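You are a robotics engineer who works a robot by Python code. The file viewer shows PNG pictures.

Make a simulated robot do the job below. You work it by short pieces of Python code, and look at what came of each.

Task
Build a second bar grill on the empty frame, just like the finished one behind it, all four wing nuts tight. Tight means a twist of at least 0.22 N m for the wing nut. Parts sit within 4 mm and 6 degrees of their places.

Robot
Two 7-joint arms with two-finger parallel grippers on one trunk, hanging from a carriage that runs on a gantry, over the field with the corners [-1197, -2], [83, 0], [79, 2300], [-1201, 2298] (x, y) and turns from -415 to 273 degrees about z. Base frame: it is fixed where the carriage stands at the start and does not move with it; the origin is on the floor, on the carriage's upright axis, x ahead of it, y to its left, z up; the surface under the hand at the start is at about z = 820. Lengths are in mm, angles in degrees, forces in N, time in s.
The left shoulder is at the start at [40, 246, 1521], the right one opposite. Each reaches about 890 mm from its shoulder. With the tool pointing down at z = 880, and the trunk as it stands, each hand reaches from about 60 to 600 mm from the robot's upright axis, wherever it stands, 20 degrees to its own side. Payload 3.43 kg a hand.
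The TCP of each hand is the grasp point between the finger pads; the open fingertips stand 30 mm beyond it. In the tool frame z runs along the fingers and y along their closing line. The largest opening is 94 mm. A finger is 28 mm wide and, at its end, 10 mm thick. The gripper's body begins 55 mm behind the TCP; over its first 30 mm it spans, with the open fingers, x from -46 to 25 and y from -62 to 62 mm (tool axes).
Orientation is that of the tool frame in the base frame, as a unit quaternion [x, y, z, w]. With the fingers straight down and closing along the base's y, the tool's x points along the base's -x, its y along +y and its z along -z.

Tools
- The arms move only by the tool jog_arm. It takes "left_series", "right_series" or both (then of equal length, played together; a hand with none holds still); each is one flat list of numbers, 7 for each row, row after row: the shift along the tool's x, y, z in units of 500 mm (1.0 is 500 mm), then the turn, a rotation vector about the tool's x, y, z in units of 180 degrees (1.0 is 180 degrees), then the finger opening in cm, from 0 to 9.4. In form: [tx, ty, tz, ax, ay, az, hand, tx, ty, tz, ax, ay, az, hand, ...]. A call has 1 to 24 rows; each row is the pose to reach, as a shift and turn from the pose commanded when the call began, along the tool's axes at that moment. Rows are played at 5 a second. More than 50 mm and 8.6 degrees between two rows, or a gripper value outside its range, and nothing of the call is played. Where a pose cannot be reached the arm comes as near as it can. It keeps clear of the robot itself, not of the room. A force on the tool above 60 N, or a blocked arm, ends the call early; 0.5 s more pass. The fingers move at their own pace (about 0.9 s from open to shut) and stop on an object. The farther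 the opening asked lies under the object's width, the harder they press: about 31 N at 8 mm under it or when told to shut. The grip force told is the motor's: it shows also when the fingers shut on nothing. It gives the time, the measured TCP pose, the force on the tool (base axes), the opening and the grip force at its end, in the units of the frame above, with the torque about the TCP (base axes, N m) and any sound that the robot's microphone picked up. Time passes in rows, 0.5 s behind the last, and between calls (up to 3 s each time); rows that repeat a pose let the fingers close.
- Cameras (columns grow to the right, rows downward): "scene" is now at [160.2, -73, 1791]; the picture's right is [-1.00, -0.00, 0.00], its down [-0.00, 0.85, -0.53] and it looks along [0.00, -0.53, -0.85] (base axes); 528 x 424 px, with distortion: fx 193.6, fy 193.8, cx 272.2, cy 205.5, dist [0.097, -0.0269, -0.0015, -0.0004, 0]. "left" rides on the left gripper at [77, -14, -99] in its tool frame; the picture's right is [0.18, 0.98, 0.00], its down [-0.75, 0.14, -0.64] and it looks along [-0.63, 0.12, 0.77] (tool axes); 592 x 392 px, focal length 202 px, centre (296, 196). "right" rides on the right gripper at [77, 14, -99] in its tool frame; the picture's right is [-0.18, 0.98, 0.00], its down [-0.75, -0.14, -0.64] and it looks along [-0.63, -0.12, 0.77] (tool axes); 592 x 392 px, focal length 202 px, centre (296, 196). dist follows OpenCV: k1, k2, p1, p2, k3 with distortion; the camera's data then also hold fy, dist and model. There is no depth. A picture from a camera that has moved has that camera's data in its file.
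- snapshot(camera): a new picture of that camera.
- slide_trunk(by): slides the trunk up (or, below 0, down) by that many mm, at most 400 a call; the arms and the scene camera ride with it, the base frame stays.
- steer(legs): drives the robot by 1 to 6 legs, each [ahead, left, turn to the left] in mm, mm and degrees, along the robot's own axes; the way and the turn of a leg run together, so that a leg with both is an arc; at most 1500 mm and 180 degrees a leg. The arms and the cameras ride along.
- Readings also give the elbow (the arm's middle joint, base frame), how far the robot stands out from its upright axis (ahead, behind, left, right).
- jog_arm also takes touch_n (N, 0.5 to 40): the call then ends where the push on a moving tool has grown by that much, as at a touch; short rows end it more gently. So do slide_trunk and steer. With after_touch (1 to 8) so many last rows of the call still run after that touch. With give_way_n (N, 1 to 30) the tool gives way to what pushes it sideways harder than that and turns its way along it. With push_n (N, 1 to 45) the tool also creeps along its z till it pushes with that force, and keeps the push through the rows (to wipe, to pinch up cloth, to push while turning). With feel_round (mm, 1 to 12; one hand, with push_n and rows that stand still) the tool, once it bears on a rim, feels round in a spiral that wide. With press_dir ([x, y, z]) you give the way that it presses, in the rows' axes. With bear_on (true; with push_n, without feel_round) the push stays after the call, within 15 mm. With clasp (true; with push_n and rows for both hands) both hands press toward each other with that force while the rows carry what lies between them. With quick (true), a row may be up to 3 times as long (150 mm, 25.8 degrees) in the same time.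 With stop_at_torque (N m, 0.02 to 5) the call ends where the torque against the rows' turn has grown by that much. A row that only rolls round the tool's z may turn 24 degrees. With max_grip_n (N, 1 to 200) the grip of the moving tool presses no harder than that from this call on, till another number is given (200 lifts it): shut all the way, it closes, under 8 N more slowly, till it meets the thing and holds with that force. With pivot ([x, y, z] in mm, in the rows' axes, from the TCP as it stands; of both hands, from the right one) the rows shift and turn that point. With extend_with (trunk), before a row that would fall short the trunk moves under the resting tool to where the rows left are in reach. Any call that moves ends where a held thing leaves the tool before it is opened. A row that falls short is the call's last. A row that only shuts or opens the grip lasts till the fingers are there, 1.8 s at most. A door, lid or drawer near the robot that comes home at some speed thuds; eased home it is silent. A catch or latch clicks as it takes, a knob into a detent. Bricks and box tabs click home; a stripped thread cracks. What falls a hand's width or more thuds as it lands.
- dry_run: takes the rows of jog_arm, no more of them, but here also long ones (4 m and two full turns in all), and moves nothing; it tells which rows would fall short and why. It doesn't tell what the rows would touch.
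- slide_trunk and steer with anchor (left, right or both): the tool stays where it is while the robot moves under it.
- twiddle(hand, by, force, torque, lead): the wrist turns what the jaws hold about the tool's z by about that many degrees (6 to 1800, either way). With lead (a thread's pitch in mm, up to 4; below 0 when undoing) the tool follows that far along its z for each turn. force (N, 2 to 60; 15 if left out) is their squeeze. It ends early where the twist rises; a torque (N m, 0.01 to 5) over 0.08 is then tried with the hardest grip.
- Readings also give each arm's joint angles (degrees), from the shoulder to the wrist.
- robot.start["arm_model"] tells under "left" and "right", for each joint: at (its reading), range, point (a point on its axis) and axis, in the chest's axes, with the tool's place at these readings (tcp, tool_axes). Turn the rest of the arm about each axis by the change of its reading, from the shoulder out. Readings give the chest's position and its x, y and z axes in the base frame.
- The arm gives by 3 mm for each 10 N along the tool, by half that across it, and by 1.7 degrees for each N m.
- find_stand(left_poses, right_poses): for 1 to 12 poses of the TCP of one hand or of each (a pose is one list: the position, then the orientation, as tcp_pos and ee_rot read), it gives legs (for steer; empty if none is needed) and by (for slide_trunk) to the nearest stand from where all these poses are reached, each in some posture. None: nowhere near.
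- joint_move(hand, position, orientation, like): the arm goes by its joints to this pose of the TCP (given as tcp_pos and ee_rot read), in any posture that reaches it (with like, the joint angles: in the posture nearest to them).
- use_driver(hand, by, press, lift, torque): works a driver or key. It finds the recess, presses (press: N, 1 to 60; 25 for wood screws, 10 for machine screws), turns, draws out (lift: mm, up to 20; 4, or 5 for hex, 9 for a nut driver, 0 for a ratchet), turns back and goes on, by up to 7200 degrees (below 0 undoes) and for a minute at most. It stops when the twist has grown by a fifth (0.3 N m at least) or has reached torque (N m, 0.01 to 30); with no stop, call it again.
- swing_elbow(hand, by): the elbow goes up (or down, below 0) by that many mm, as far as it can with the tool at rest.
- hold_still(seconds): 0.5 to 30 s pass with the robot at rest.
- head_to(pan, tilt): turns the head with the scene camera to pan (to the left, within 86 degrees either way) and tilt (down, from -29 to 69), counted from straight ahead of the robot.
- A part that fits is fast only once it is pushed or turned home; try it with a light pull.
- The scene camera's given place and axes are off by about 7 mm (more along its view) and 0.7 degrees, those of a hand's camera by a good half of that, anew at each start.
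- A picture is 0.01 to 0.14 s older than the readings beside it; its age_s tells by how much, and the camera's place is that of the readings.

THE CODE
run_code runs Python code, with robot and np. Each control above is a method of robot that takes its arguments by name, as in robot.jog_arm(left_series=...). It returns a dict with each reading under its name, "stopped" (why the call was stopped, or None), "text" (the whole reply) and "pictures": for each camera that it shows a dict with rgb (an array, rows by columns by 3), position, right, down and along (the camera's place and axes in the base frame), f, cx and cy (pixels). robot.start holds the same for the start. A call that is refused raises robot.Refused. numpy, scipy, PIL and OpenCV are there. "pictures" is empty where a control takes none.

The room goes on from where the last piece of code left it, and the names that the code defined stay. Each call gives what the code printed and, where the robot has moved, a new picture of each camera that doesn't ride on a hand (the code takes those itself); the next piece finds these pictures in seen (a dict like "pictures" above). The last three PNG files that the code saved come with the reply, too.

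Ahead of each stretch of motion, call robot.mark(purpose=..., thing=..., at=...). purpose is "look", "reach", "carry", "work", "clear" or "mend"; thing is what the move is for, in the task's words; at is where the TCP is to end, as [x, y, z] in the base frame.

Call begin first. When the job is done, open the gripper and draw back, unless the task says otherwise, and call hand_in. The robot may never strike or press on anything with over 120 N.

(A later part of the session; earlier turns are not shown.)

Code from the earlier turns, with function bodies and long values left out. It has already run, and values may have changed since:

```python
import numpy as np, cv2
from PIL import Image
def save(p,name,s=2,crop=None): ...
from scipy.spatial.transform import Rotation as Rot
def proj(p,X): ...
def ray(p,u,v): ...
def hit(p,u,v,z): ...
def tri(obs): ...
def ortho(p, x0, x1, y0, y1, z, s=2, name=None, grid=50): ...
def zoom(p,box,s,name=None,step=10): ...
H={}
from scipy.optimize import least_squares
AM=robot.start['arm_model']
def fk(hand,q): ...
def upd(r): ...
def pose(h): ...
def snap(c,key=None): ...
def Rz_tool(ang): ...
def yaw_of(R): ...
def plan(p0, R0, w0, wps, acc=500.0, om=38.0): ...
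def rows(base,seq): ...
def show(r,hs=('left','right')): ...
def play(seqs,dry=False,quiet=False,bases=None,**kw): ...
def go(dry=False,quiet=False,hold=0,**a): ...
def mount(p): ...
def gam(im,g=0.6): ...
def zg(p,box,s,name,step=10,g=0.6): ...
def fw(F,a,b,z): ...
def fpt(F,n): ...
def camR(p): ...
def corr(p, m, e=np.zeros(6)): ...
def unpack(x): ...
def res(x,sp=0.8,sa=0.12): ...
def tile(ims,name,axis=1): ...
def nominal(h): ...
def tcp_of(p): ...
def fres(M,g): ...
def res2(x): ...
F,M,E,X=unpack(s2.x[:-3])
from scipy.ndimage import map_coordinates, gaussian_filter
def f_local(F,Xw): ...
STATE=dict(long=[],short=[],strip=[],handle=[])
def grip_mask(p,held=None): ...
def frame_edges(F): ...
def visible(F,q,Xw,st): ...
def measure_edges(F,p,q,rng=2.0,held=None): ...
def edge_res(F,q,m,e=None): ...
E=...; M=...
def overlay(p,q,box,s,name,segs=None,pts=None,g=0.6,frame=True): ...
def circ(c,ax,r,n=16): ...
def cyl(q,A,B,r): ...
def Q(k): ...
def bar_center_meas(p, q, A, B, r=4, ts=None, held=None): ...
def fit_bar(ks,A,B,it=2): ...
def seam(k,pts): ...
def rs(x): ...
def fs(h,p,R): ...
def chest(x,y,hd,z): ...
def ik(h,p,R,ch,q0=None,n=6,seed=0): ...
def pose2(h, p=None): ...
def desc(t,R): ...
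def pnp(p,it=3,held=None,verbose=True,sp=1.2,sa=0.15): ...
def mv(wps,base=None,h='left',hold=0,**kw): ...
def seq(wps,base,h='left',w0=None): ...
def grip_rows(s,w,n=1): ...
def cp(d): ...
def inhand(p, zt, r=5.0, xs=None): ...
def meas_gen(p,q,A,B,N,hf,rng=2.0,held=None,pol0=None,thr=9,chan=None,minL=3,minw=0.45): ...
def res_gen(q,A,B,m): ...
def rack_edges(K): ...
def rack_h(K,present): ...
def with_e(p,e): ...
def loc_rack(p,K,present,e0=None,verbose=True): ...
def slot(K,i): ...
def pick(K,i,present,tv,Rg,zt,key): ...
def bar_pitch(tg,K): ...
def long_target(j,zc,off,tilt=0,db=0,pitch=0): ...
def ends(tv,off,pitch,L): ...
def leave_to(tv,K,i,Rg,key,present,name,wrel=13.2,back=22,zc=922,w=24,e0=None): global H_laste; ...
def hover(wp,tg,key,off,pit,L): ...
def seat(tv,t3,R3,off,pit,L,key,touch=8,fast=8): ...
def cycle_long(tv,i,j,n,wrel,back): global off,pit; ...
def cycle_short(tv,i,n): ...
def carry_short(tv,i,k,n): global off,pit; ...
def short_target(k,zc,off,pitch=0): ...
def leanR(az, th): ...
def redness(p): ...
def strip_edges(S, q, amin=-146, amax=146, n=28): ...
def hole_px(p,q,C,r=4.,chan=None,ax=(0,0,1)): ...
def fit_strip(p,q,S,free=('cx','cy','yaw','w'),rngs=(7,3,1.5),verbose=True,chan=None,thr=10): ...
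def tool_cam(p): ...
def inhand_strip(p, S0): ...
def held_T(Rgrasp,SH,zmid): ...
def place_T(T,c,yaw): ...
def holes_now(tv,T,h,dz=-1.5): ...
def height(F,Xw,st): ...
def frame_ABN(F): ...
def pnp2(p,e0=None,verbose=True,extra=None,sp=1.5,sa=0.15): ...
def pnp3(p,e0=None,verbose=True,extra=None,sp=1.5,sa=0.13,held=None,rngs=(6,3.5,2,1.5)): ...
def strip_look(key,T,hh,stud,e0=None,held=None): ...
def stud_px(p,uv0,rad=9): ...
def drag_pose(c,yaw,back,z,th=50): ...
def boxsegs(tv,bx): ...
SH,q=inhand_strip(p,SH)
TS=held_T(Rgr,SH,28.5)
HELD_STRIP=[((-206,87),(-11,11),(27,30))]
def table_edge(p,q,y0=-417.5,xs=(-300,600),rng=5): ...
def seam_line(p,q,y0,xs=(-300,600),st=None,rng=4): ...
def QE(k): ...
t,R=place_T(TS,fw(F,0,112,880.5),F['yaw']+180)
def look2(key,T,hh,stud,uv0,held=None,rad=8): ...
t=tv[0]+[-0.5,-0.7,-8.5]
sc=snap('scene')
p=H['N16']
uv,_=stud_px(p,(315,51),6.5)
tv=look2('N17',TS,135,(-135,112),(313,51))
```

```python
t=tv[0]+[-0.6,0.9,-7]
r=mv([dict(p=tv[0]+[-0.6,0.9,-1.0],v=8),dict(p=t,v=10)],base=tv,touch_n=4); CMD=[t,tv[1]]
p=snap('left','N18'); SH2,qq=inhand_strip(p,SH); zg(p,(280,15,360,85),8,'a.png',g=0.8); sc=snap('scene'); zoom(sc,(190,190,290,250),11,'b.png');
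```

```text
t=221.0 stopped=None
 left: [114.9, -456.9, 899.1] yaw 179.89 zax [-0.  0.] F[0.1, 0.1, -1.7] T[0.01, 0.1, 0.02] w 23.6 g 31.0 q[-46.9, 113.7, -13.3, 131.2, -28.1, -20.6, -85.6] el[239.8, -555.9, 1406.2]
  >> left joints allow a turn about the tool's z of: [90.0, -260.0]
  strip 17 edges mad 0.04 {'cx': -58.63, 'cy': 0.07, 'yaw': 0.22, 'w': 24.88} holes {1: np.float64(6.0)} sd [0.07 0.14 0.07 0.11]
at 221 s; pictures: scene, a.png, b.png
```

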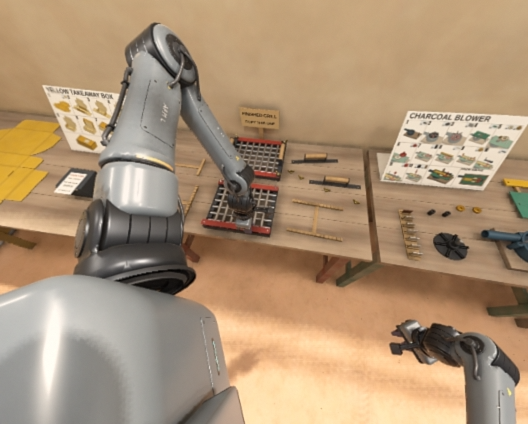

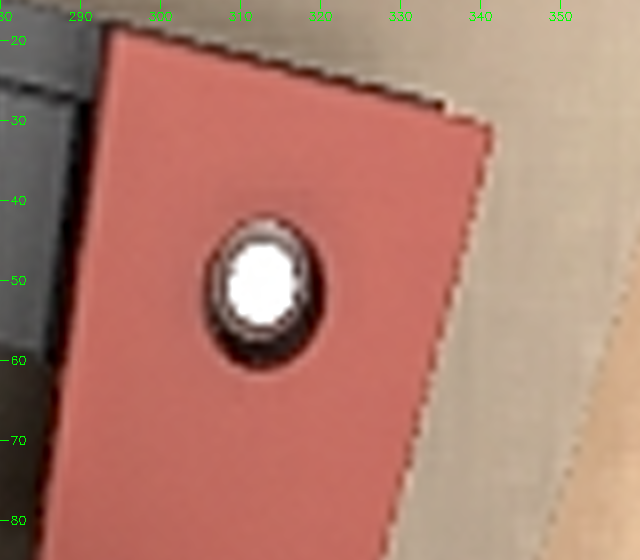

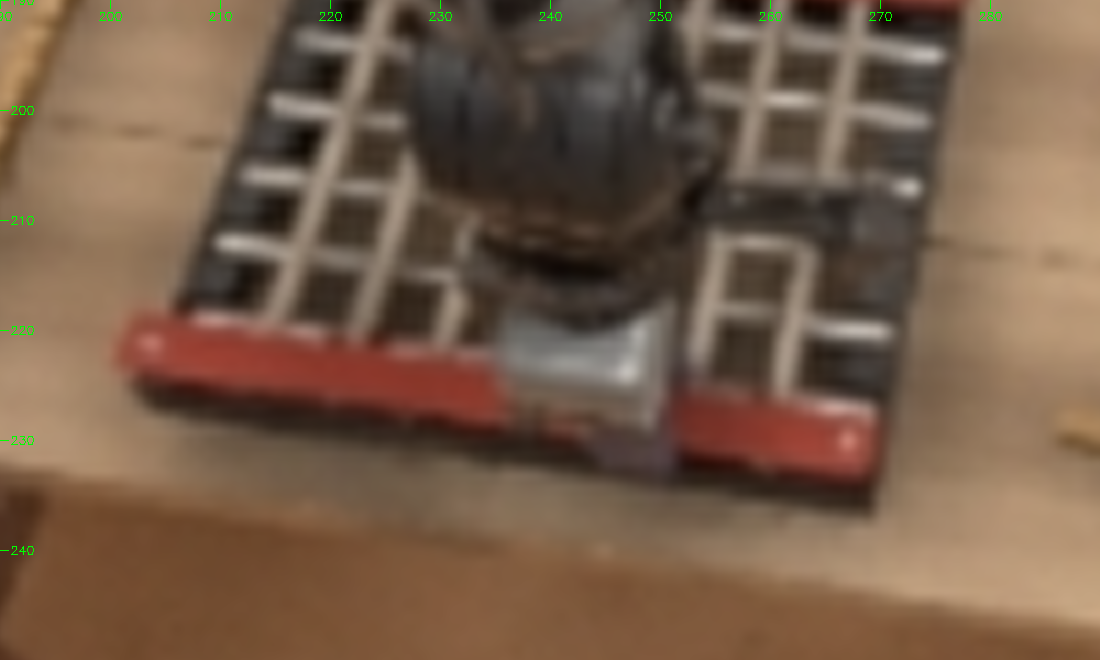

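```python
t=np.array([CMD[0][0]-0.6,CMD[0][1],882.3])
r=mv([dict(p=t+[0,0,7],v=24),dict(p=t,v=10)],base=tuple(CMD),touch_n=5)
p=snap('left','N19'); print(desc(*tcp_of(p)))
sc=snap('scene'); zoom(sc,(190,140,370,250),7,'b.png')
# handle geometry
for k,uv in [('L2',(17.8,182.7)),('L2',(136,199)),('L2',(106.5,237.6)),('L1',(250,227.3))]: print(k,hit(Q(k),*uv,823.2))
tile([zg(H['R4'],(480,200,592,305),6,None),zg(H['L4'],(420,235,545,300),6,None)],'a.png')
tile([zg(H['D3'],(490,15,592,100),7,None),zg(H['D1'],(490,225,592,310),7,None)],'c.png');
```

```text
t=223.1 stopped=stopped in row 6 (left hand): the force on the tool changed by as much as was asked; the commanded pose now lies on the row's line, as far along as the tool got
 left: [112.9, -457.0, 885.3] yaw 179.89 zax [-0.  0.] F[-0.2, 0.2, -1.2] T[0.0, 0.11, 0.0] w 23.6 g 31.0 q[-52.8, 111.9, -8.1, 129.0, -28.5, -21.5, -86.5] el[239.9, -559.5, 1390.2]
  >> left joints allow a turn about the tool's z of: [100.0, -260.0] | stopped in row 6 (left hand): the force on the tool changed by as much as was asked; the commanded pose now lies on the row's line, as far along as the tool got
[ 112.86 -457.96  884.74] yaw 179.94 lean [-0.09  0.24]
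L2 [-354.56 -773.4   823.2 ]
L2 [-130.21 -774.76  823.2 ]
L2 [-248.75 -933.65  823.2 ]
L1 [ -26.14 -894.97  823.2 ]
at 223 s; pictures: scene, b.png, a.png, c.png
```

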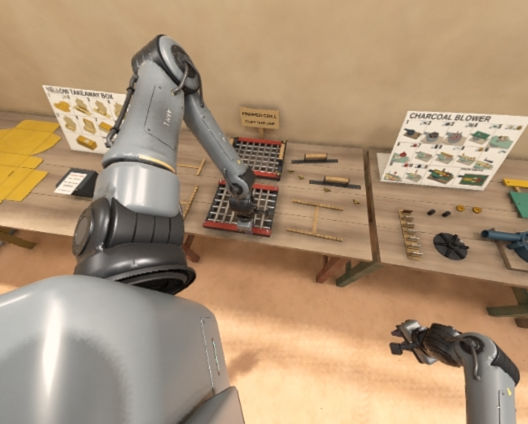

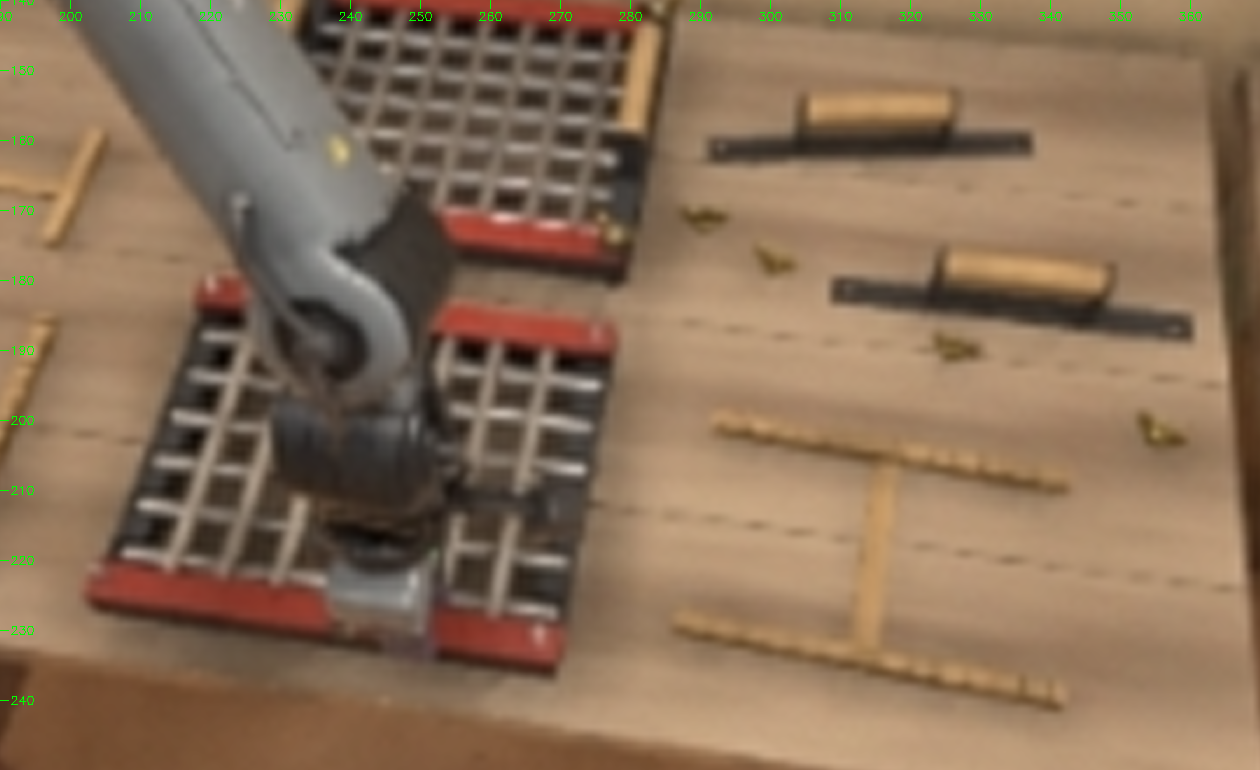

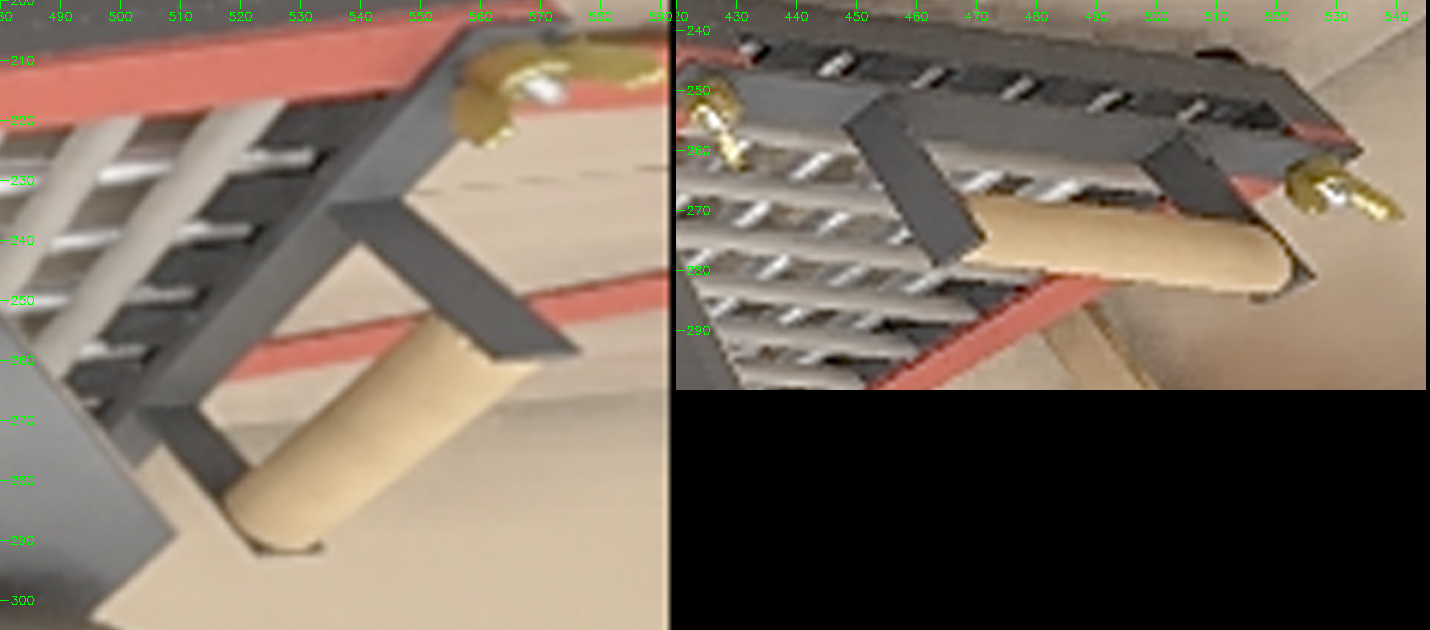

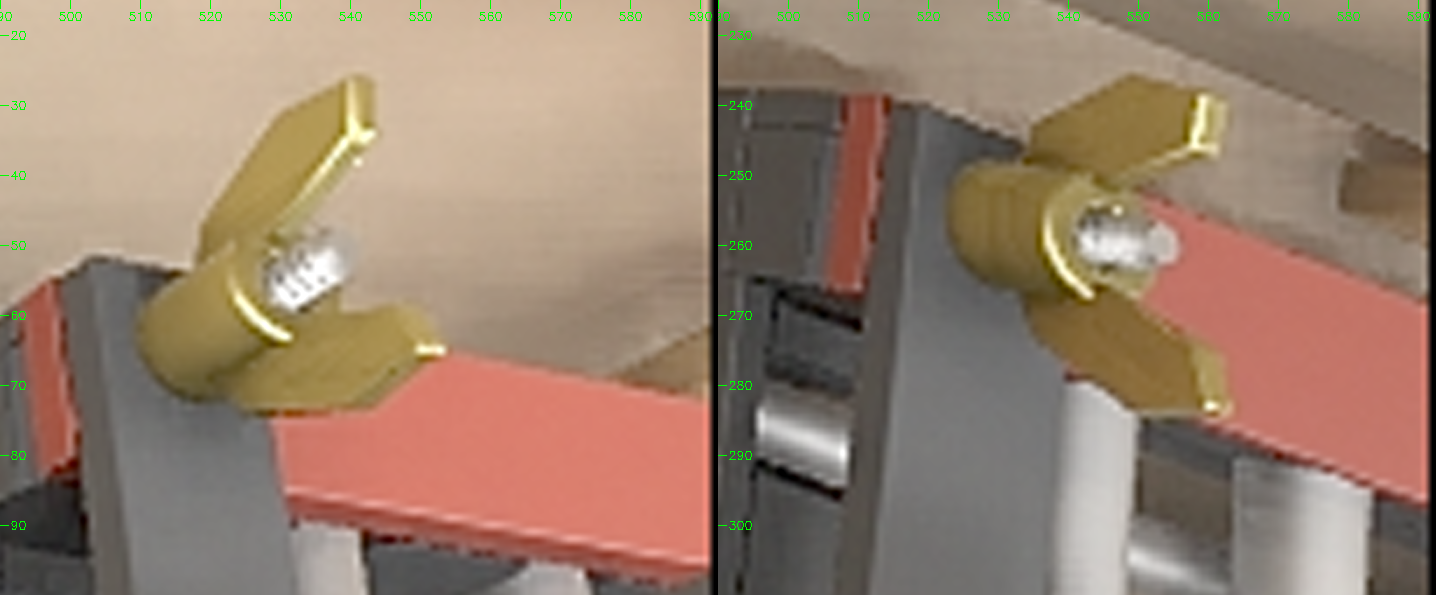

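```python
STATE['strip'].append(1)
for nm,a,b in [('top in',(562,259.5),(463,280)),('top out',(576.5,258.5),(471.5,275)),('base in',(535,235),(448.5,255.5)),('base out',(546,233),(455,250.5)),('far top out',(534,291),(526.5,281.3))]:
    print(nm,tri([(Q('R4'),*a),(Q('L4'),*b)]))
for nm,a,b in [('stud tip',(538.5,50.5),(553.5,260)),('wingA top',(541.5,34),(560.5,246)),('wingA top2',(541.5,26),(560,238.5)),('wingB',(552,65),(561,283))]:
    print(nm,tri([(Q('D3'),*a),(Q('D1'),*b)]))
def try_stand(x,hd,z,poses,q0):
    ch=chest(x,1,hd,z); q=q0
    for nm,p_,R in poses:
        e,q,el=ik('left',p_,R,ch,q,3); print(' ',nm,e,q,el)
def lean_side(az,th): return Rz_tool(az)*Rot.from_euler('x',th,degrees=True)
print(lean_side(190,-20).apply([0,0,1]),lean_side(190,20).apply([0,0,1]),lean_side(10,20).apply([0,0,1]))
```

```text
top in (array([ 297.65, -818.13,  910.  ]), [array([0.1, 0.3]), array([-0.2, -0.2])])
top out (array([ 316.53, -818.76,  910.31]), [array([0.3, 0.4]), array([-0.3, -0.3])])
base in (array([ 299.8 , -819.33,  862.72]), [array([-0.2, -0.4]), array([0.3, 0.3])])
base out (array([ 317.  , -819.57,  862.01]), [array([0.1, 0.2]), array([-0.1, -0.1])])
far top out (array([ 316.97, -928.3 ,  910.41]), [array([0.3, 0.6]), array([-0.6, -0.5])])
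stud tip (array([ 307.89, -986.77,  877.26]), [array([-1.5,  0.5]), array([1.6, 0.4])])
wingA top (array([ 308.17, -997.65,  880.41]), [array([-1.3,  0.5]), array([1.3, 0.3])])
wingA top2 (array([  309.85, -1002.68,   881.44]), [array([-2.3,  0.9]), array([2.4, 0.5])])
wingB (array([ 305.58, -971.38,  880.97]), [array([-2.5,  0.8]), array([2.6, 0.8])])
[-0.06  0.34 -0.94] [ 0.06 -0.34 -0.94] [-0.06  0.34 -0.94]
at 223 s; pictures: none, as the robot has not moved
```

```python
HF=dict(cx=-137.4,cy=-914.3,yaw=9.85,z=823.2,w=20.,t=3.,L=244.,h=112.)
HN=dict(cx=-242.4,cy=-774.1,yaw=-0.35,z=823.2,w=20.,t=3.,L=244.,h=112.)
RF=lean_side(180+HF['yaw'],25); gF=fw(HF,-22,0,863.2)-RF.apply([0,0,22]); RFp=lean_side(270,25)
poses=[('farH',gF,RF),('farH up',gF+[0,60,100],RF),('plL',fw(F,135,-22,900.3)-RFp.apply([0,0,22]),RFp),('nearH',fw(HN,-22,0,885),Rz_tool(180)),('plR',fw(F,-135,-22,922),Rz_tool(270)),
('n0',[-341,-680,852],Rz_tool(180)),('n3',[-23,-824,852],Rz_tool(180)),('sNR',fw(F,-135,112,915),Rz_tool(270)),('sNRup',fw(F,-135,112,960),Rz_tool(270)),('sNL',fw(F,135,112,900),Rz_tool(270)),('sFL',fw(F,135,-112,900),Rz_tool(270))]
try_stand(76,-184,1340,poses,[-20,110,-70,60,0,30,-57])
```

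```text
farH 0.0 [ 54.  60. 142.  24.  41.  14.   5.] [-110. -537. 1231.]
  farH up 0.0 [ 71.  38. 101.  66.  59. -13.   4.] [-229. -459. 1256.]
  plL 0.0 [ 33.  50. 144. 100.  67. -23.  28.] [ -88. -508. 1157.]
  nearH 0.0 [ 72.  56. 144.  30.  59.  26.  -4.] [-158. -522. 1261.]
  plR 0.0 [ 89.  50. 120. 114.  63. -12.  23.] [-198. -503. 1322.]
  n0 0.0 [ 73.  36. 126.  42.  62.   9.   9.] [-238. -443. 1246.]
  n3 0.0 [ 22.  58. 112.  21.  68. -46.  18.] [ -49. -540. 1191.]
  sNR 0.0 [-13. 114. -90. 136.  14. -22.  -1.] [ -27. -562. 1444.]
  sNRup 0.0 [-13. 123. -92. 142.  16. -18.  -2.] [ -37. -541. 1492.]
  sNL 0.0 [ -43.   78. -111.  108.   68.  -16.  -21.] [  71. -572. 1276.]
  sFL 0.0 [ -45.   79. -112.   68.   66.    1.   17.] [  70. -573. 1282.]
at 223 s; pictures: none, as the robot has not moved
```

```python
def ik2(h,p,R,ch,q0):
    lo,hi=np.array(AM[h]['range']).T; c,C=ch; pl=C.T@(np.array(p)-c); Rl=C.T@R.as_matrix(); q0=np.clip(np.array(q0,float),lo+1,hi-1)
    def f(q):
        t,Rq,_=fk(h,q); return np.r_[t-pl,200*Rot.from_matrix(Rq@Rl.T).as_rotvec(),0.01*(q-q0)]
    r=least_squares(f,q0,bounds=(lo+1,hi-1),max_nfev=200); return round(np.linalg.norm(r.fun[:6]),1),np.round(r.x),np.round(C@fk(h,r.x)[2][3]+c)
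ch=chest(76,1,-184,1340)
for nm,p_,R in poses: print(nm,*ik2('left',p_,R,ch,[-10,95,-80,70,0,20,-40]))
```

```text
farH 0.0 [  44.   76. -106.   29.  -35.   17.  -99.] [ -76. -557. 1253.]
farH up 0.0 [-39. 117. -47.  75. -14.  13. -64.] [-103. -547. 1430.]
plL 0.0 [ -24.  100. -109.  106.   18.   -3.   -1.] [  -8. -579. 1372.]
nearH 0.0 [  63.   73. -110.   36.  -53.   30. -112.] [-110. -550. 1274.]
plR 0.0 [ -4. 118. -96. 117.  10.   1.   1.] [  -9. -555. 1469.]
n0 0.0 [  60.   68.  -96.   45.  -57.   15. -104.] [-133. -535. 1259.]
n3 0.0 [-10.  90. -80.  53.  -0.  38. -86.] [  -5. -580. 1309.]
sNR 0.0 [ -9. 114. -92. 136.  12. -22.  -2.] [ -19. -563. 1446.]
sNRup 0.0 [ -8. 123. -95. 142.  13. -18.  -3.] [ -21. -541. 1496.]
sNL 0.0 [ -52.   79. -100.  109.   66.  -15.  -22.] [  76. -573. 1285.]
sFL 0.0 [-58.  80. -95.  69.  63.   4.  14.] [  75. -574. 1294.]
at 223 s; pictures: none, as the robot has not moved
```

```python
tv=pose2('left',H['N19'])
robot.mark(purpose="reach", thing="far handle", at=list(map(float,gF)))
up=tv[0]+[0,0,12]
wp=[dict(p=up,w=34,v=80,b=8),dict(p=up+[0,0,25],v=150,b=15),dict(p=[150,-600,985],R=Rz_tool(210),w=44,v=200)]
s=[(tv[0],tv[1],34)]+seq(wp,tv,w0=34)
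r=play({'left':s},bases={'left':tv}); snap('left','M3')
r=upd(robot.steer(legs=[[0,0,-42]])); show(r); print(r['robot x, y, heading'],r['chest position'],r['chest axes'])
r=upd(robot.head_to(pan=85,tilt=58))
p=snap('left','M4'); save(H['M3'],'a.png'); save(p,'b.png')
```

```text
t=226.0 stopped=None
 left: [149.8, -600.4, 986.7] yaw -149.98 zax [0. 0.] F[-0.2, -0.4, 0.6] T[-0.02, -0.03, -0.01] w 47.3 g 0.1 q[-18.2, 125.5, -38.6, 119.1, -24.6, 7.5, -65.7] el[257.0, -512.8, 1507.5]
  >> left joints allow a turn about the tool's z of: [120.0, -250.0]
t=228.2 stopped=None
 left: [-271.4, -494.6, 985.8] yaw 167.95 zax [ 0. -0.] F[-0.6, 0.3, 0.3] T[0.0, 0.02, 0.01] w 44.2 g 0.1 q[-18.2, 125.5, -38.6, 119.2, -24.6, 7.5, -65.6] el[-133.9, -504.5, 1507.2]
 right: [-447.9, 224.8, 798.0] yaw -9.98 zax [-0.  0.] F[-1.0, -0.6, 0.2] T[-0.02, 0.01, -0.02] w 23.6 g 0.1 q[58.3, 10.3, -78.9, 42.0, -68.4, -23.8, 113.9] el[-202.4, 328.5, 1166.7]
[78.8, 1.4, 170.0] [74.8, 0.6, 1341.4] [[-0.9849, 0.173, 0.0001], [-0.173, -0.9849, -0.0004], [0.0, -0.0004, 1.0]]
at 229 s; pictures: scene, a.png, b.png
```

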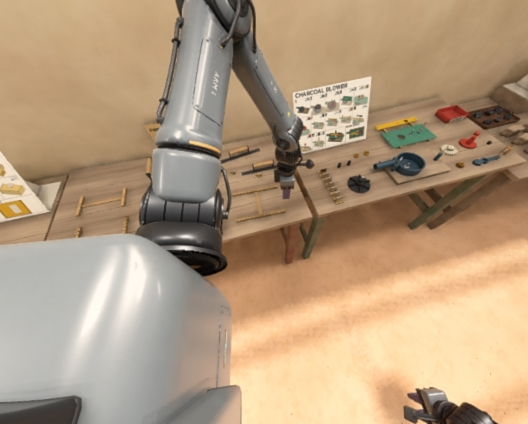

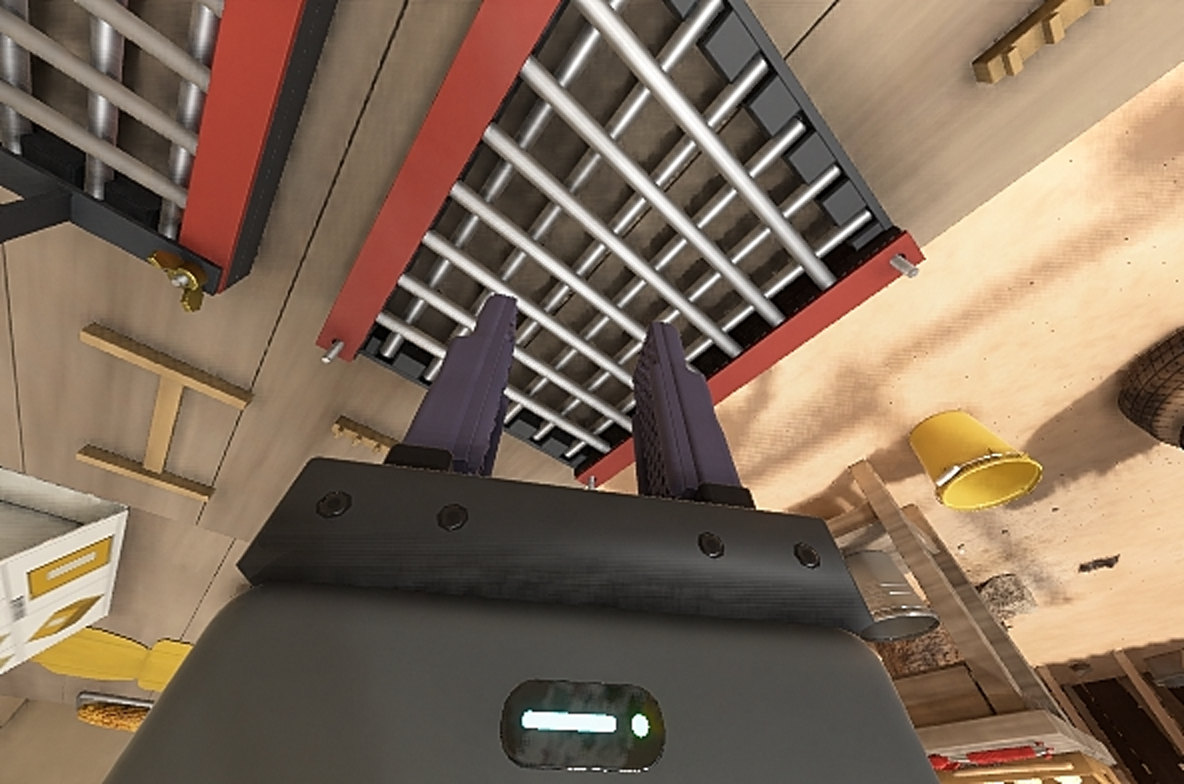

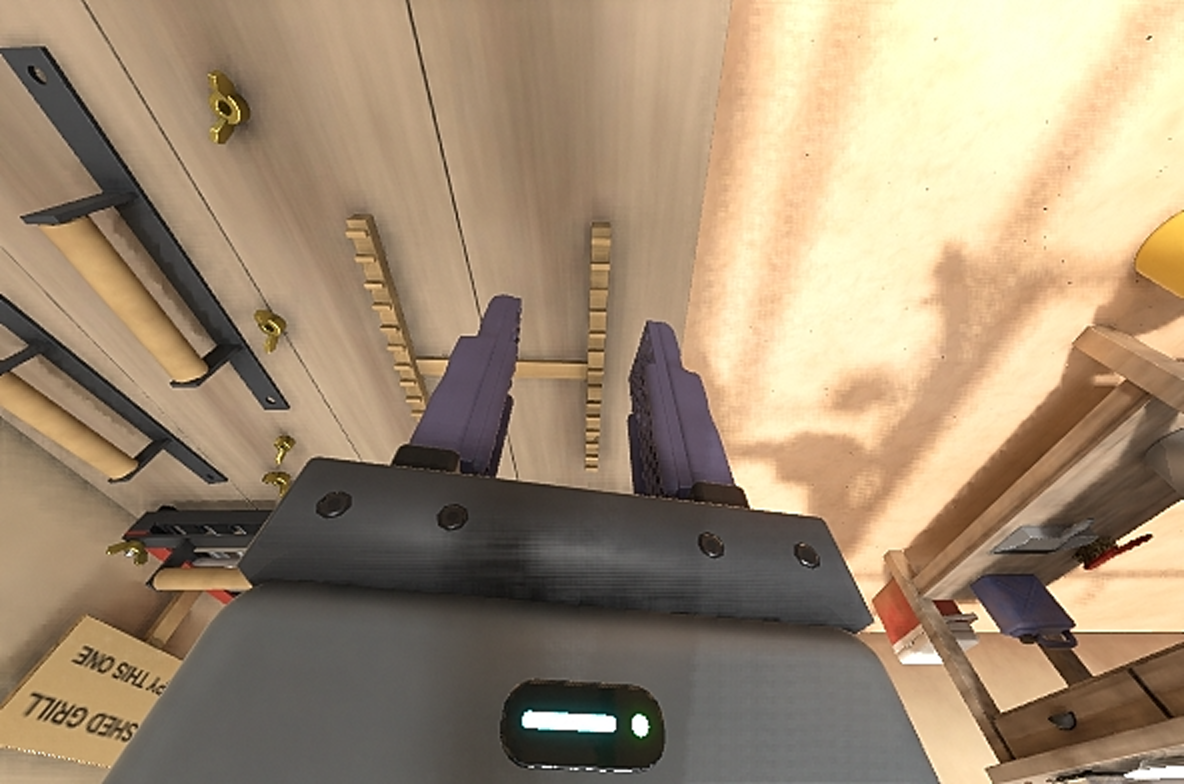

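```python
tv=pose2('left',H['M4']); hov=gF-RF.apply([0,0,36])
wp=[dict(p=hov-RF.apply([0,0,40]),R=RF,w=40,v=200,b=25),dict(p=hov,v=90)]
pl=fw(F,135,-22,900.3)-RFp.apply([0,0,22])
r=mv(wp+[dict(p=gF),dict(p=gF+[0,40,105]),dict(p=pl+[0,0,65],R=RFp),dict(p=pl)],base=tv,dry=True)
if 'every row' in r['text']:
    r=mv(wp,base=tv); p=snap('left','K1'); E['K1']=np.zeros(6); print(desc(*tcp_of(p)),hov); save(p,'a.png')
```

```text
every row is in reach
t=232.6 stopped=None
 left: [-162.9, -895.3, 918.3] yaw -170.20 zax [ 0.07 -0.42] F[-0.7, -1.0, -0.1] T[0.0, 0.0, 0.01] w 40.5 g 0.0 q[-25.2, 92.7, -46.2, 49.6, -27.0, 15.2, -85.8] el[-82.5, -565.7, 1325.3]
  >> left joints allow a turn about the tool's z of: [110.0, -260.0]
[-162.66 -894.8   917.32] yaw -170.07 lean [  4.29 -23.94] [-163.27 -893.91  915.77]
at 233 s; pictures: scene, a.png
```

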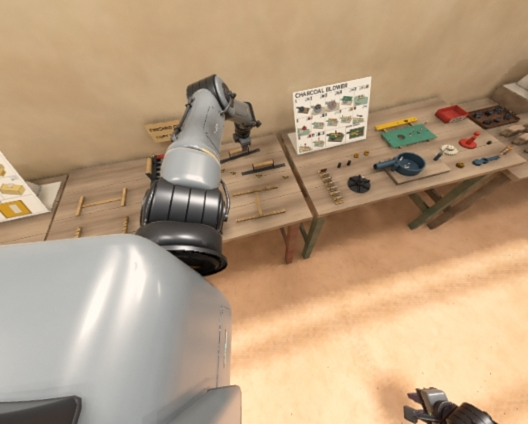

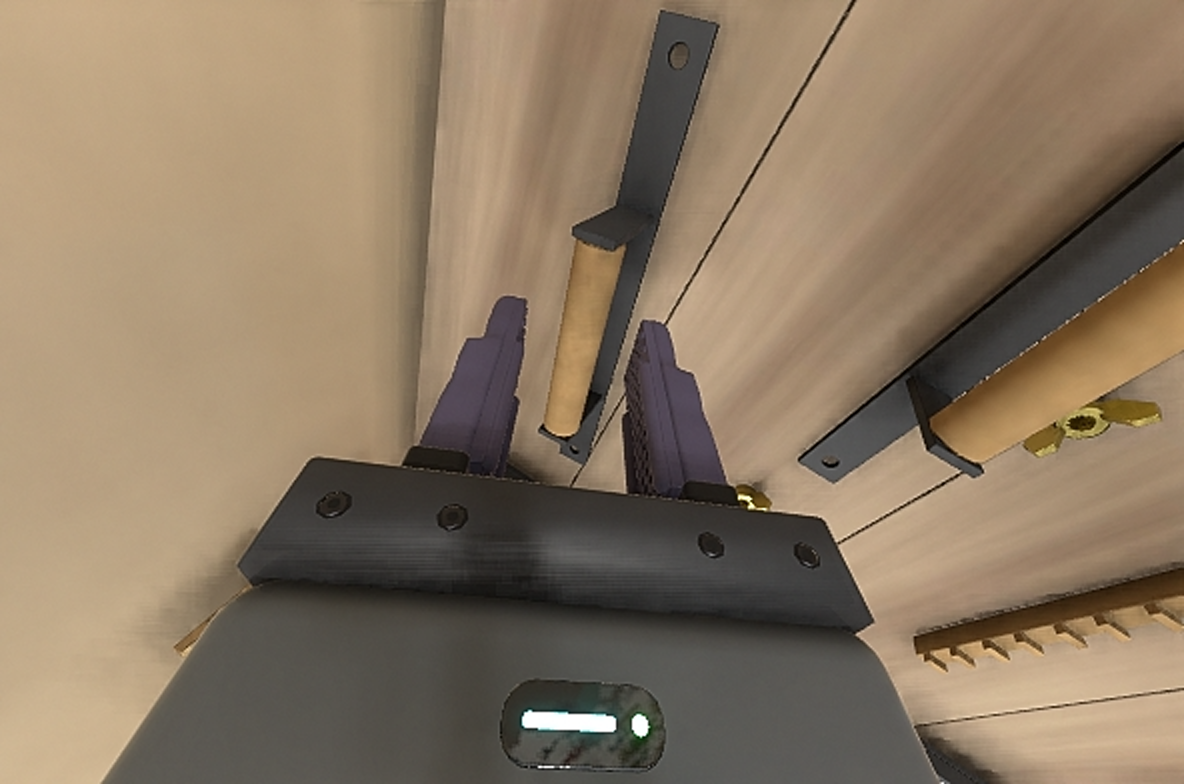

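```python
def dark(p): return 255-p['rgb'][...,0].astype(float)
def handle_segs(S,q,zc=40.,rc=10.,top=50.,pa=55.,pt=3.):
    z=S['z']; w=S['w']/2; L=S['L']/2
    rect=lambda a0,a1,zz: [(fw(S,a0,-w,zz),fw(S,a1,-w,zz)),(fw(S,a1,-w,zz),fw(S,a1,w,zz)),(fw(S,a1,w,zz),fw(S,a0,w,zz)),(fw(S,a0,w,zz),fw(S,a0,-w,zz))]
    sg=rect(-L,L,z)
    for s in(-1,1):
        sg+=circ(fw(S,s*S['h'],0,z),[0,0,1],4)+rect(s*pa,s*(pa+pt),z+top)+[(fw(S,s*(pa+pt),d*w,z),fw(S,s*(pa+pt),d*w,z+top)) for d in(-1,1)]
    return sg+cyl(q,fw(S,-pa,0,z+zc),fw(S,pa,0,z+zc),rc)[-2:]
p=H['K1']; q=Q('K1')
a=hit(q,339.3,27.7,823.2);b=hit(q,287.5,224.7,823.2); print(a,b,np.linalg.norm(a-b))
HF.update(cx=(a[0]+b[0])/2,cy=(a[1]+b[1])/2,yaw=np.degrees(np.arctan2(b[1]-a[1],b[0]-a[0]))); print(HF)
tile([overlay(p,q,(280,0,370,130),7,None,handle_segs(HF,q),frame=False,g=0.7),overlay(p,q,(260,110,340,240),7,None,handle_segs(HF,q),frame=False,g=0.7)],'a.png');
```

```text
[-246.68 -930.86  823.2 ] [ -24.93 -894.59  823.2 ] 224.70025088143882
{'cx': np.float64(-135.80163618889617), 'cy': np.float64(-912.7240567406625), 'yaw': np.float64(9.290072100850963), 'z': 823.2, 'w': 20.0, 't': 3.0, 'L': 244.0, 'h': 112.0}
at 233 s; pictures: a.png
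```

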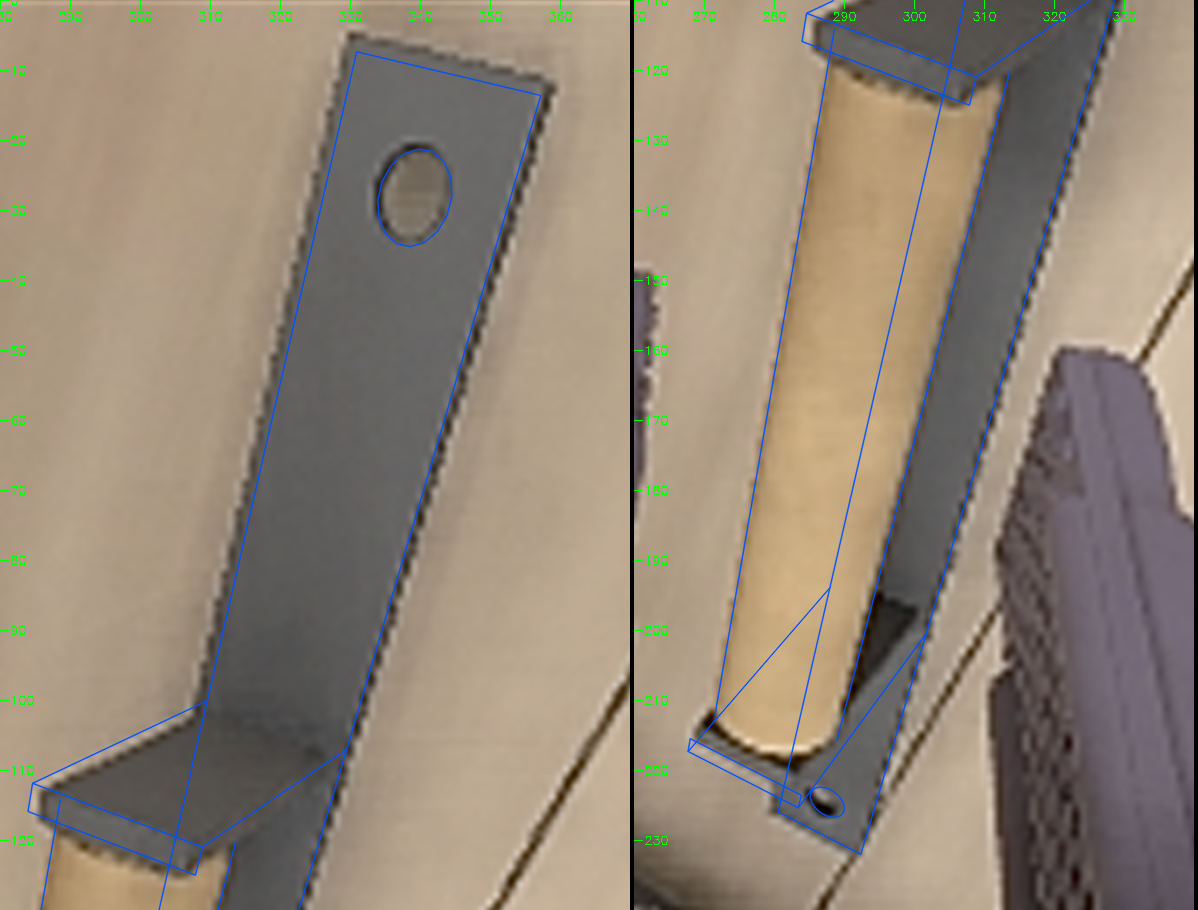

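```python
HF.update(w=22.,L=246.); HN.update(w=22.,L=246.)
tv=tcp_of(H['K1']); RF=lean_side(180+HF['yaw'],25); gF=fw(HF,-22,0,862.8)-RF.apply([0,0,22])
s=seq([dict(p=gF-RF.apply([0,0,22]),R=RF,w=34,v=70,b=8),dict(p=gF,w=32,v=50)],tv); s+=grip_rows(s,0)
r=play({'left':s},bases={'left':tv}); CMD=[gF,RF]
p=snap('left','K2'); E['K2']=np.zeros(6); print(desc(*tcp_of(p)),gF); q=Q('K2')
overlay(p,q,(230,0,400,250),4.4,'a.png',handle_segs(HF,q,39.6,10,49,53.5),frame=False,g=0.7);
```

```text
t=234.4 stopped=None
 left: [-158.2, -906.3, 882.3] yaw -170.70 zax [ 0.07 -0.42] F[-0.1, -0.2, 1.4] T[-0.04, 0.01, -0.05] w 19.4 g 30.8 q[-5.8, 78.9, -44.2, 29.5, -39.5, 10.9, -110.4] el[-77.6, -555.2, 1249.6]
  >> left joints allow a turn about the tool's z of: [80.0, -360.0]
[-158.5  -906.07  880.93] yaw -170.68 lean [  4.06 -23.94] [-159.01 -907.1   882.74]
at 234 s; pictures: scene, a.png
```

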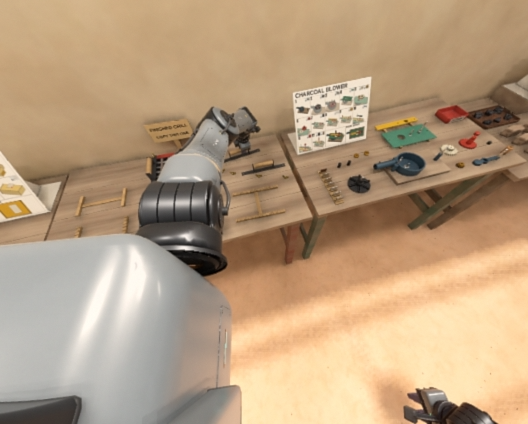

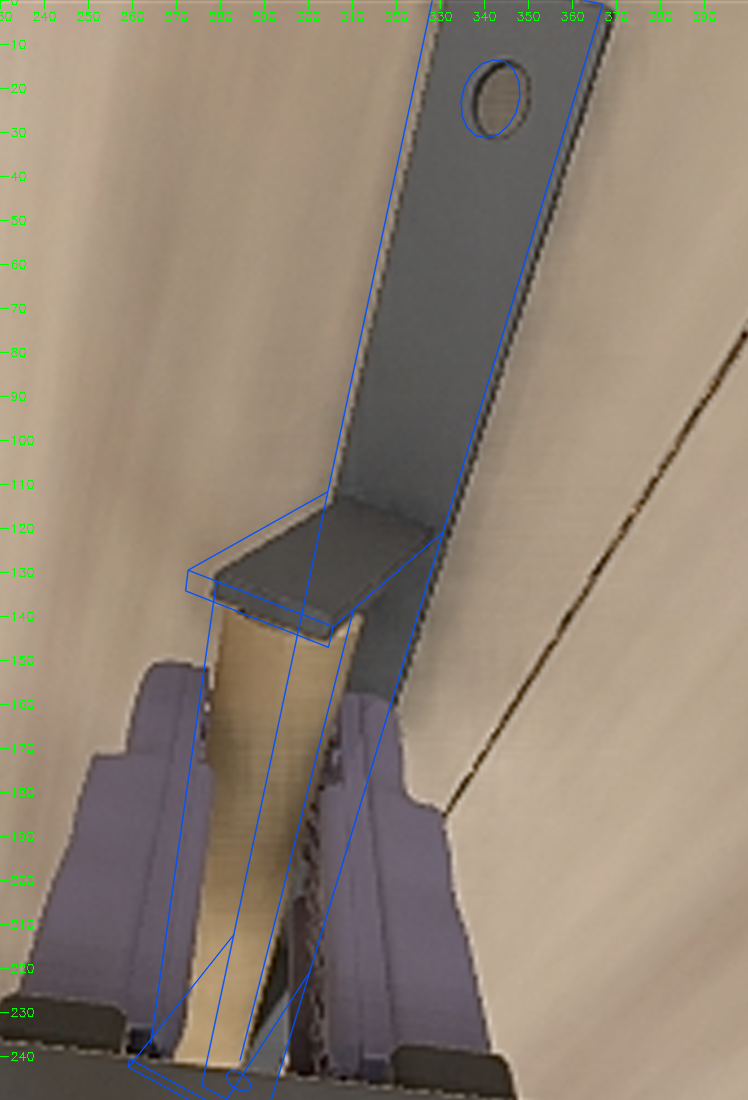

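```python
def rim_meas(p,q,C,r=4.,rng=2.0):
    # the hole's top rim where its far wall is not seen, and its bottom rim elsewhere
    g=p['rgb'].astype(float).mean(2); out=[]; v=(q['position']-C); v[2]=0
    for t in np.arange(0,360,15):
        d=np.array([np.cos(np.radians(t)),np.sin(np.radians(t)),0]); o=np.arange(r-rng,r+rng,0.05)
        G=proj(q,C+o[:,None]*d); pr=map_coordinates(g,[G[:,1],G[:,0]],order=1); D=np.abs(pr[8:]-pr[:-8]); k=np.argmax(D)
        out.append((t,o[k+4],D[k],d@v/np.linalg.norm(v)))
    return np.array(out)
def fit_handle(p,q,S,side=-1,verbose=True,hole_uv=None):
    S=dict(S); ch=dark(p)
    def edges(S):
        A,B,N=strip_edges(S,q,*sorted((side*60,side*121)),n=8); return A,B,N
    for rng in(4,2,1.5):
        m=meas_gen(p,q,*edges(S),None,rng,pol0=1,thr=12,chan=ch,held=[])
        def f(x):
            S2=dict(S,cx=x[0],cy=x[1],yaw=x[2],w=x[3]); A,B,_=edges(S2); o=[res_gen(q,A,B,m)/0.3]
            if hole_uv is not None: o.append((proj(q,fw(S2,side*S['h'],0,S['z']))-hole_uv)/0.25)
            return np.r_[np.concatenate(o),(x-x0)*0.05]
        x0=np.array([S['cx'],S['cy'],S['yaw'],S['w']]); s=least_squares(f,x0,loss='soft_l1'); S.update(zip(('cx','cy','yaw','w'),s.x))
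    if verbose: print('  handle',len(m),'mad %.2f'%np.median(np.abs(s.fun[:len(m)]*0.3)),np.round(s.x,2),'sd',np.sqrt(np.diag(np.linalg.inv(s.jac.T@s.jac))),'hole',fw(S,side*112,0,S['z']))
    return S
p=H['K2']; qK=Q('K2'); tK=tcp_of(p)
HK=fit_handle(p,qK,dict(HF,cy=HF['cy']+1.2),hole_uv=np.array([343.8,22.6]))
def T_from(tK,S,zmid): 
    c=np.array([S['cx'],S['cy'],zmid]); return tK[1].inv().apply(c-tK[0]),tK[1].inv()*Rot.from_euler('z',S['yaw']+180,degrees=True)
TH=T_from(tK,HK,821.7); print(TH[0],TH[1].as_euler('xyz',degrees=True), 'cylinder centre in tool',TH[0]+TH[1].apply([0,0,41.1]))
overlay(p,qK,(300,0,390,130),8,'a.png',handle_segs(HK,qK,39.6,10,49,53.5),frame=False,g=0.7);
t,R=place_T(TH,fw(F,135,0,884),F['yaw']+270); print(t,desc(t,R))
```

```text
handle 16 mad 0.04 [-136.13 -912.14    8.89   21.96] sd [0.12 0.27 0.17 0.1 ] hole [-246.78 -929.45  823.2 ]
[-20.95  16.41  57.77] [154.93   0.31   0.33] cylinder centre in tool [-21.05  -1.01  20.54]
[ 298.33 -589.75  943.23] [ 298.33 -589.75  943.23] yaw -89.45 lean [24.28  0.36]
at 234 s; pictures: a.png
```

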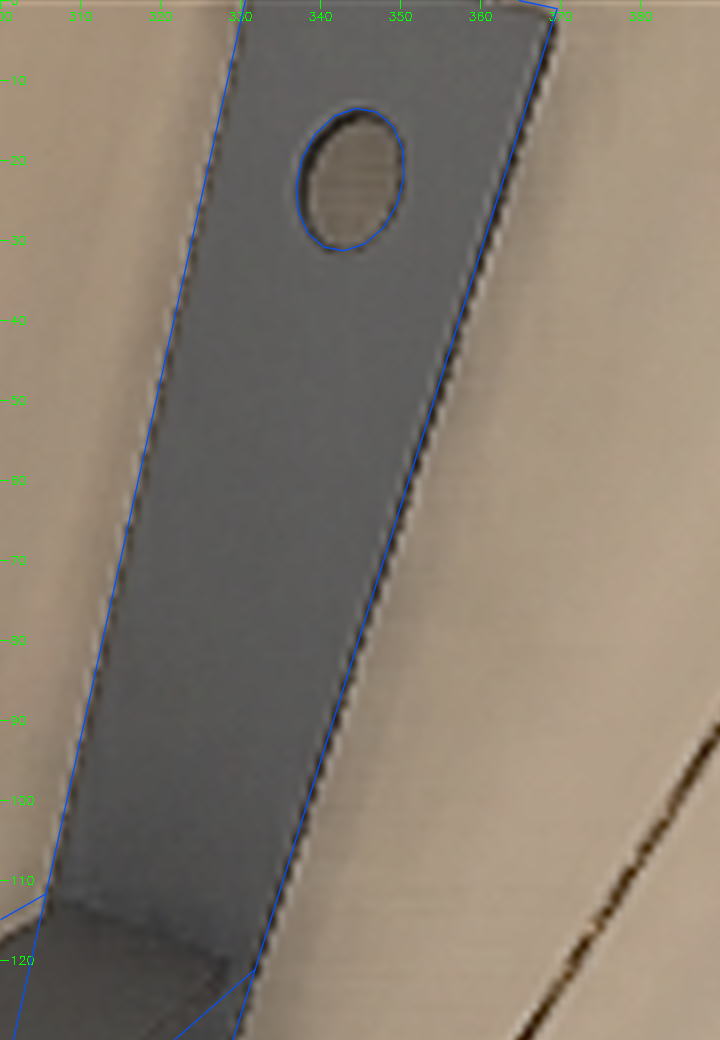

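```python
HK=fit_handle(p,qK,dict(HK,z=821.9),hole_uv=np.array([343.8,22.6])); TH=T_from(tK,HK,820.4); print(TH[1].as_euler('xyz',degrees=True),TH[0]+TH[1].apply([0,0,41.1]))
t,R=place_T(TH,fw(F,135,0,884),F['yaw']+270)
robot.mark(purpose="carry", thing="far handle, to the left studs", at=list(map(float,t-[0,0,25])))
b=(tK[0]+[0,0,1.3],tK[1])
wp=[dict(p=b[0]+[0,4,30],v=80,b=15),dict(p=b[0]+[10,90,108],v=160,b=45),dict(p=[t[0],t[1],992],R=R,v=190,b=30),dict(p=t,v=70)]
r=mv(wp,base=b); CMD=[t,R]
p=snap('left','K3'); HK3=fit_handle(p,qK,HK); save(p,'a.png'); print(desc(*tcp_of(p)),t)
```

```text
handle 16 mad 0.03 [-136.11 -912.51    8.88   22.15] sd [0.12 0.28 0.17 0.1 ] hole [-246.77 -929.81  821.9 ]
[154.93   0.31   0.34] [-21.    -0.79  21.87]
t=239.5 stopped=None
 left: [299.1, -591.0, 943.9] yaw -89.73 zax [0.42 0.  ] F[0.0, -0.4, -2.3] T[-0.06, 0.01, 0.01] w 19.4 g 30.8 q[-23.2, 94.3, -123.4, 103.4, 31.8, -2.8, 2.0] el[-48.3, -573.1, 1345.0]
  >> left joints allow a turn about the tool's z of: [170.0, -170.0]
  handle 13 mad 0.04 [-136.14 -912.46    9.06   22.2 ] sd [19.75  3.16  0.19  0.12] hole [-246.75 -930.09  821.9 ]
[ 299.11 -591.6   942.47] yaw -89.77 lean [23.97  0.09] [ 297.97 -589.71  944.53]
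at 240 s; pictures: scene, a.png
```

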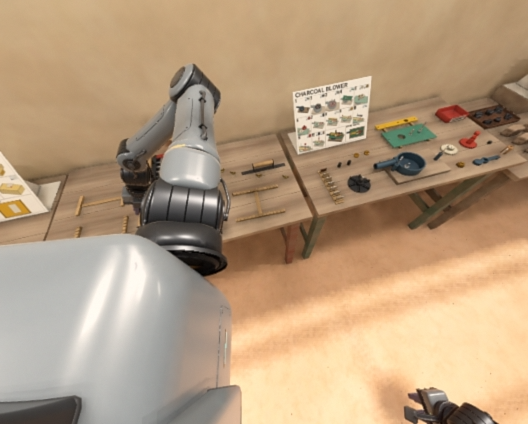

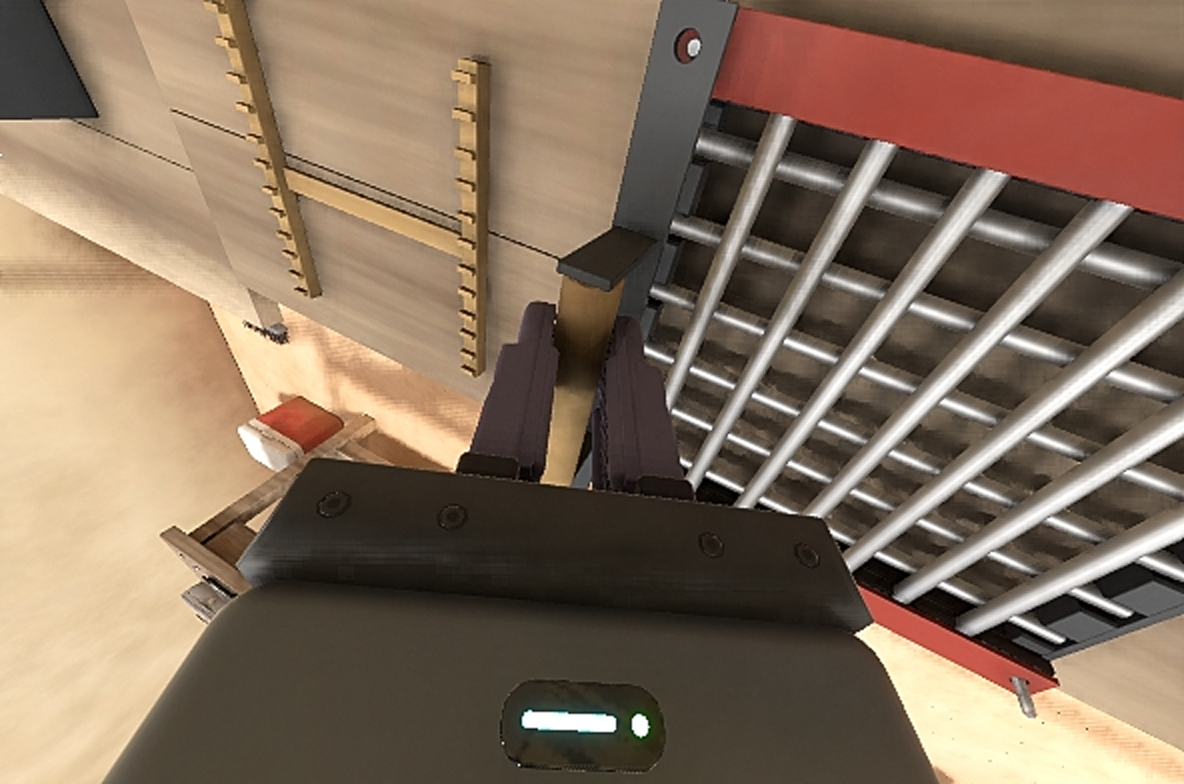

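```python
import inspect
p=snap('left','K4')
Image.fromarray(cv2.resize(gam(p['rgb'],0.6),None,fx=2,fy=2,interpolation=cv2.INTER_CUBIC)).save('a.png')
zg(p,(320,0,380,50),14,'b.png')
zg(p,(470,310,560,392),10,'c.png')
```

```text
at 240 s; pictures: a.png, b.png, c.png
```

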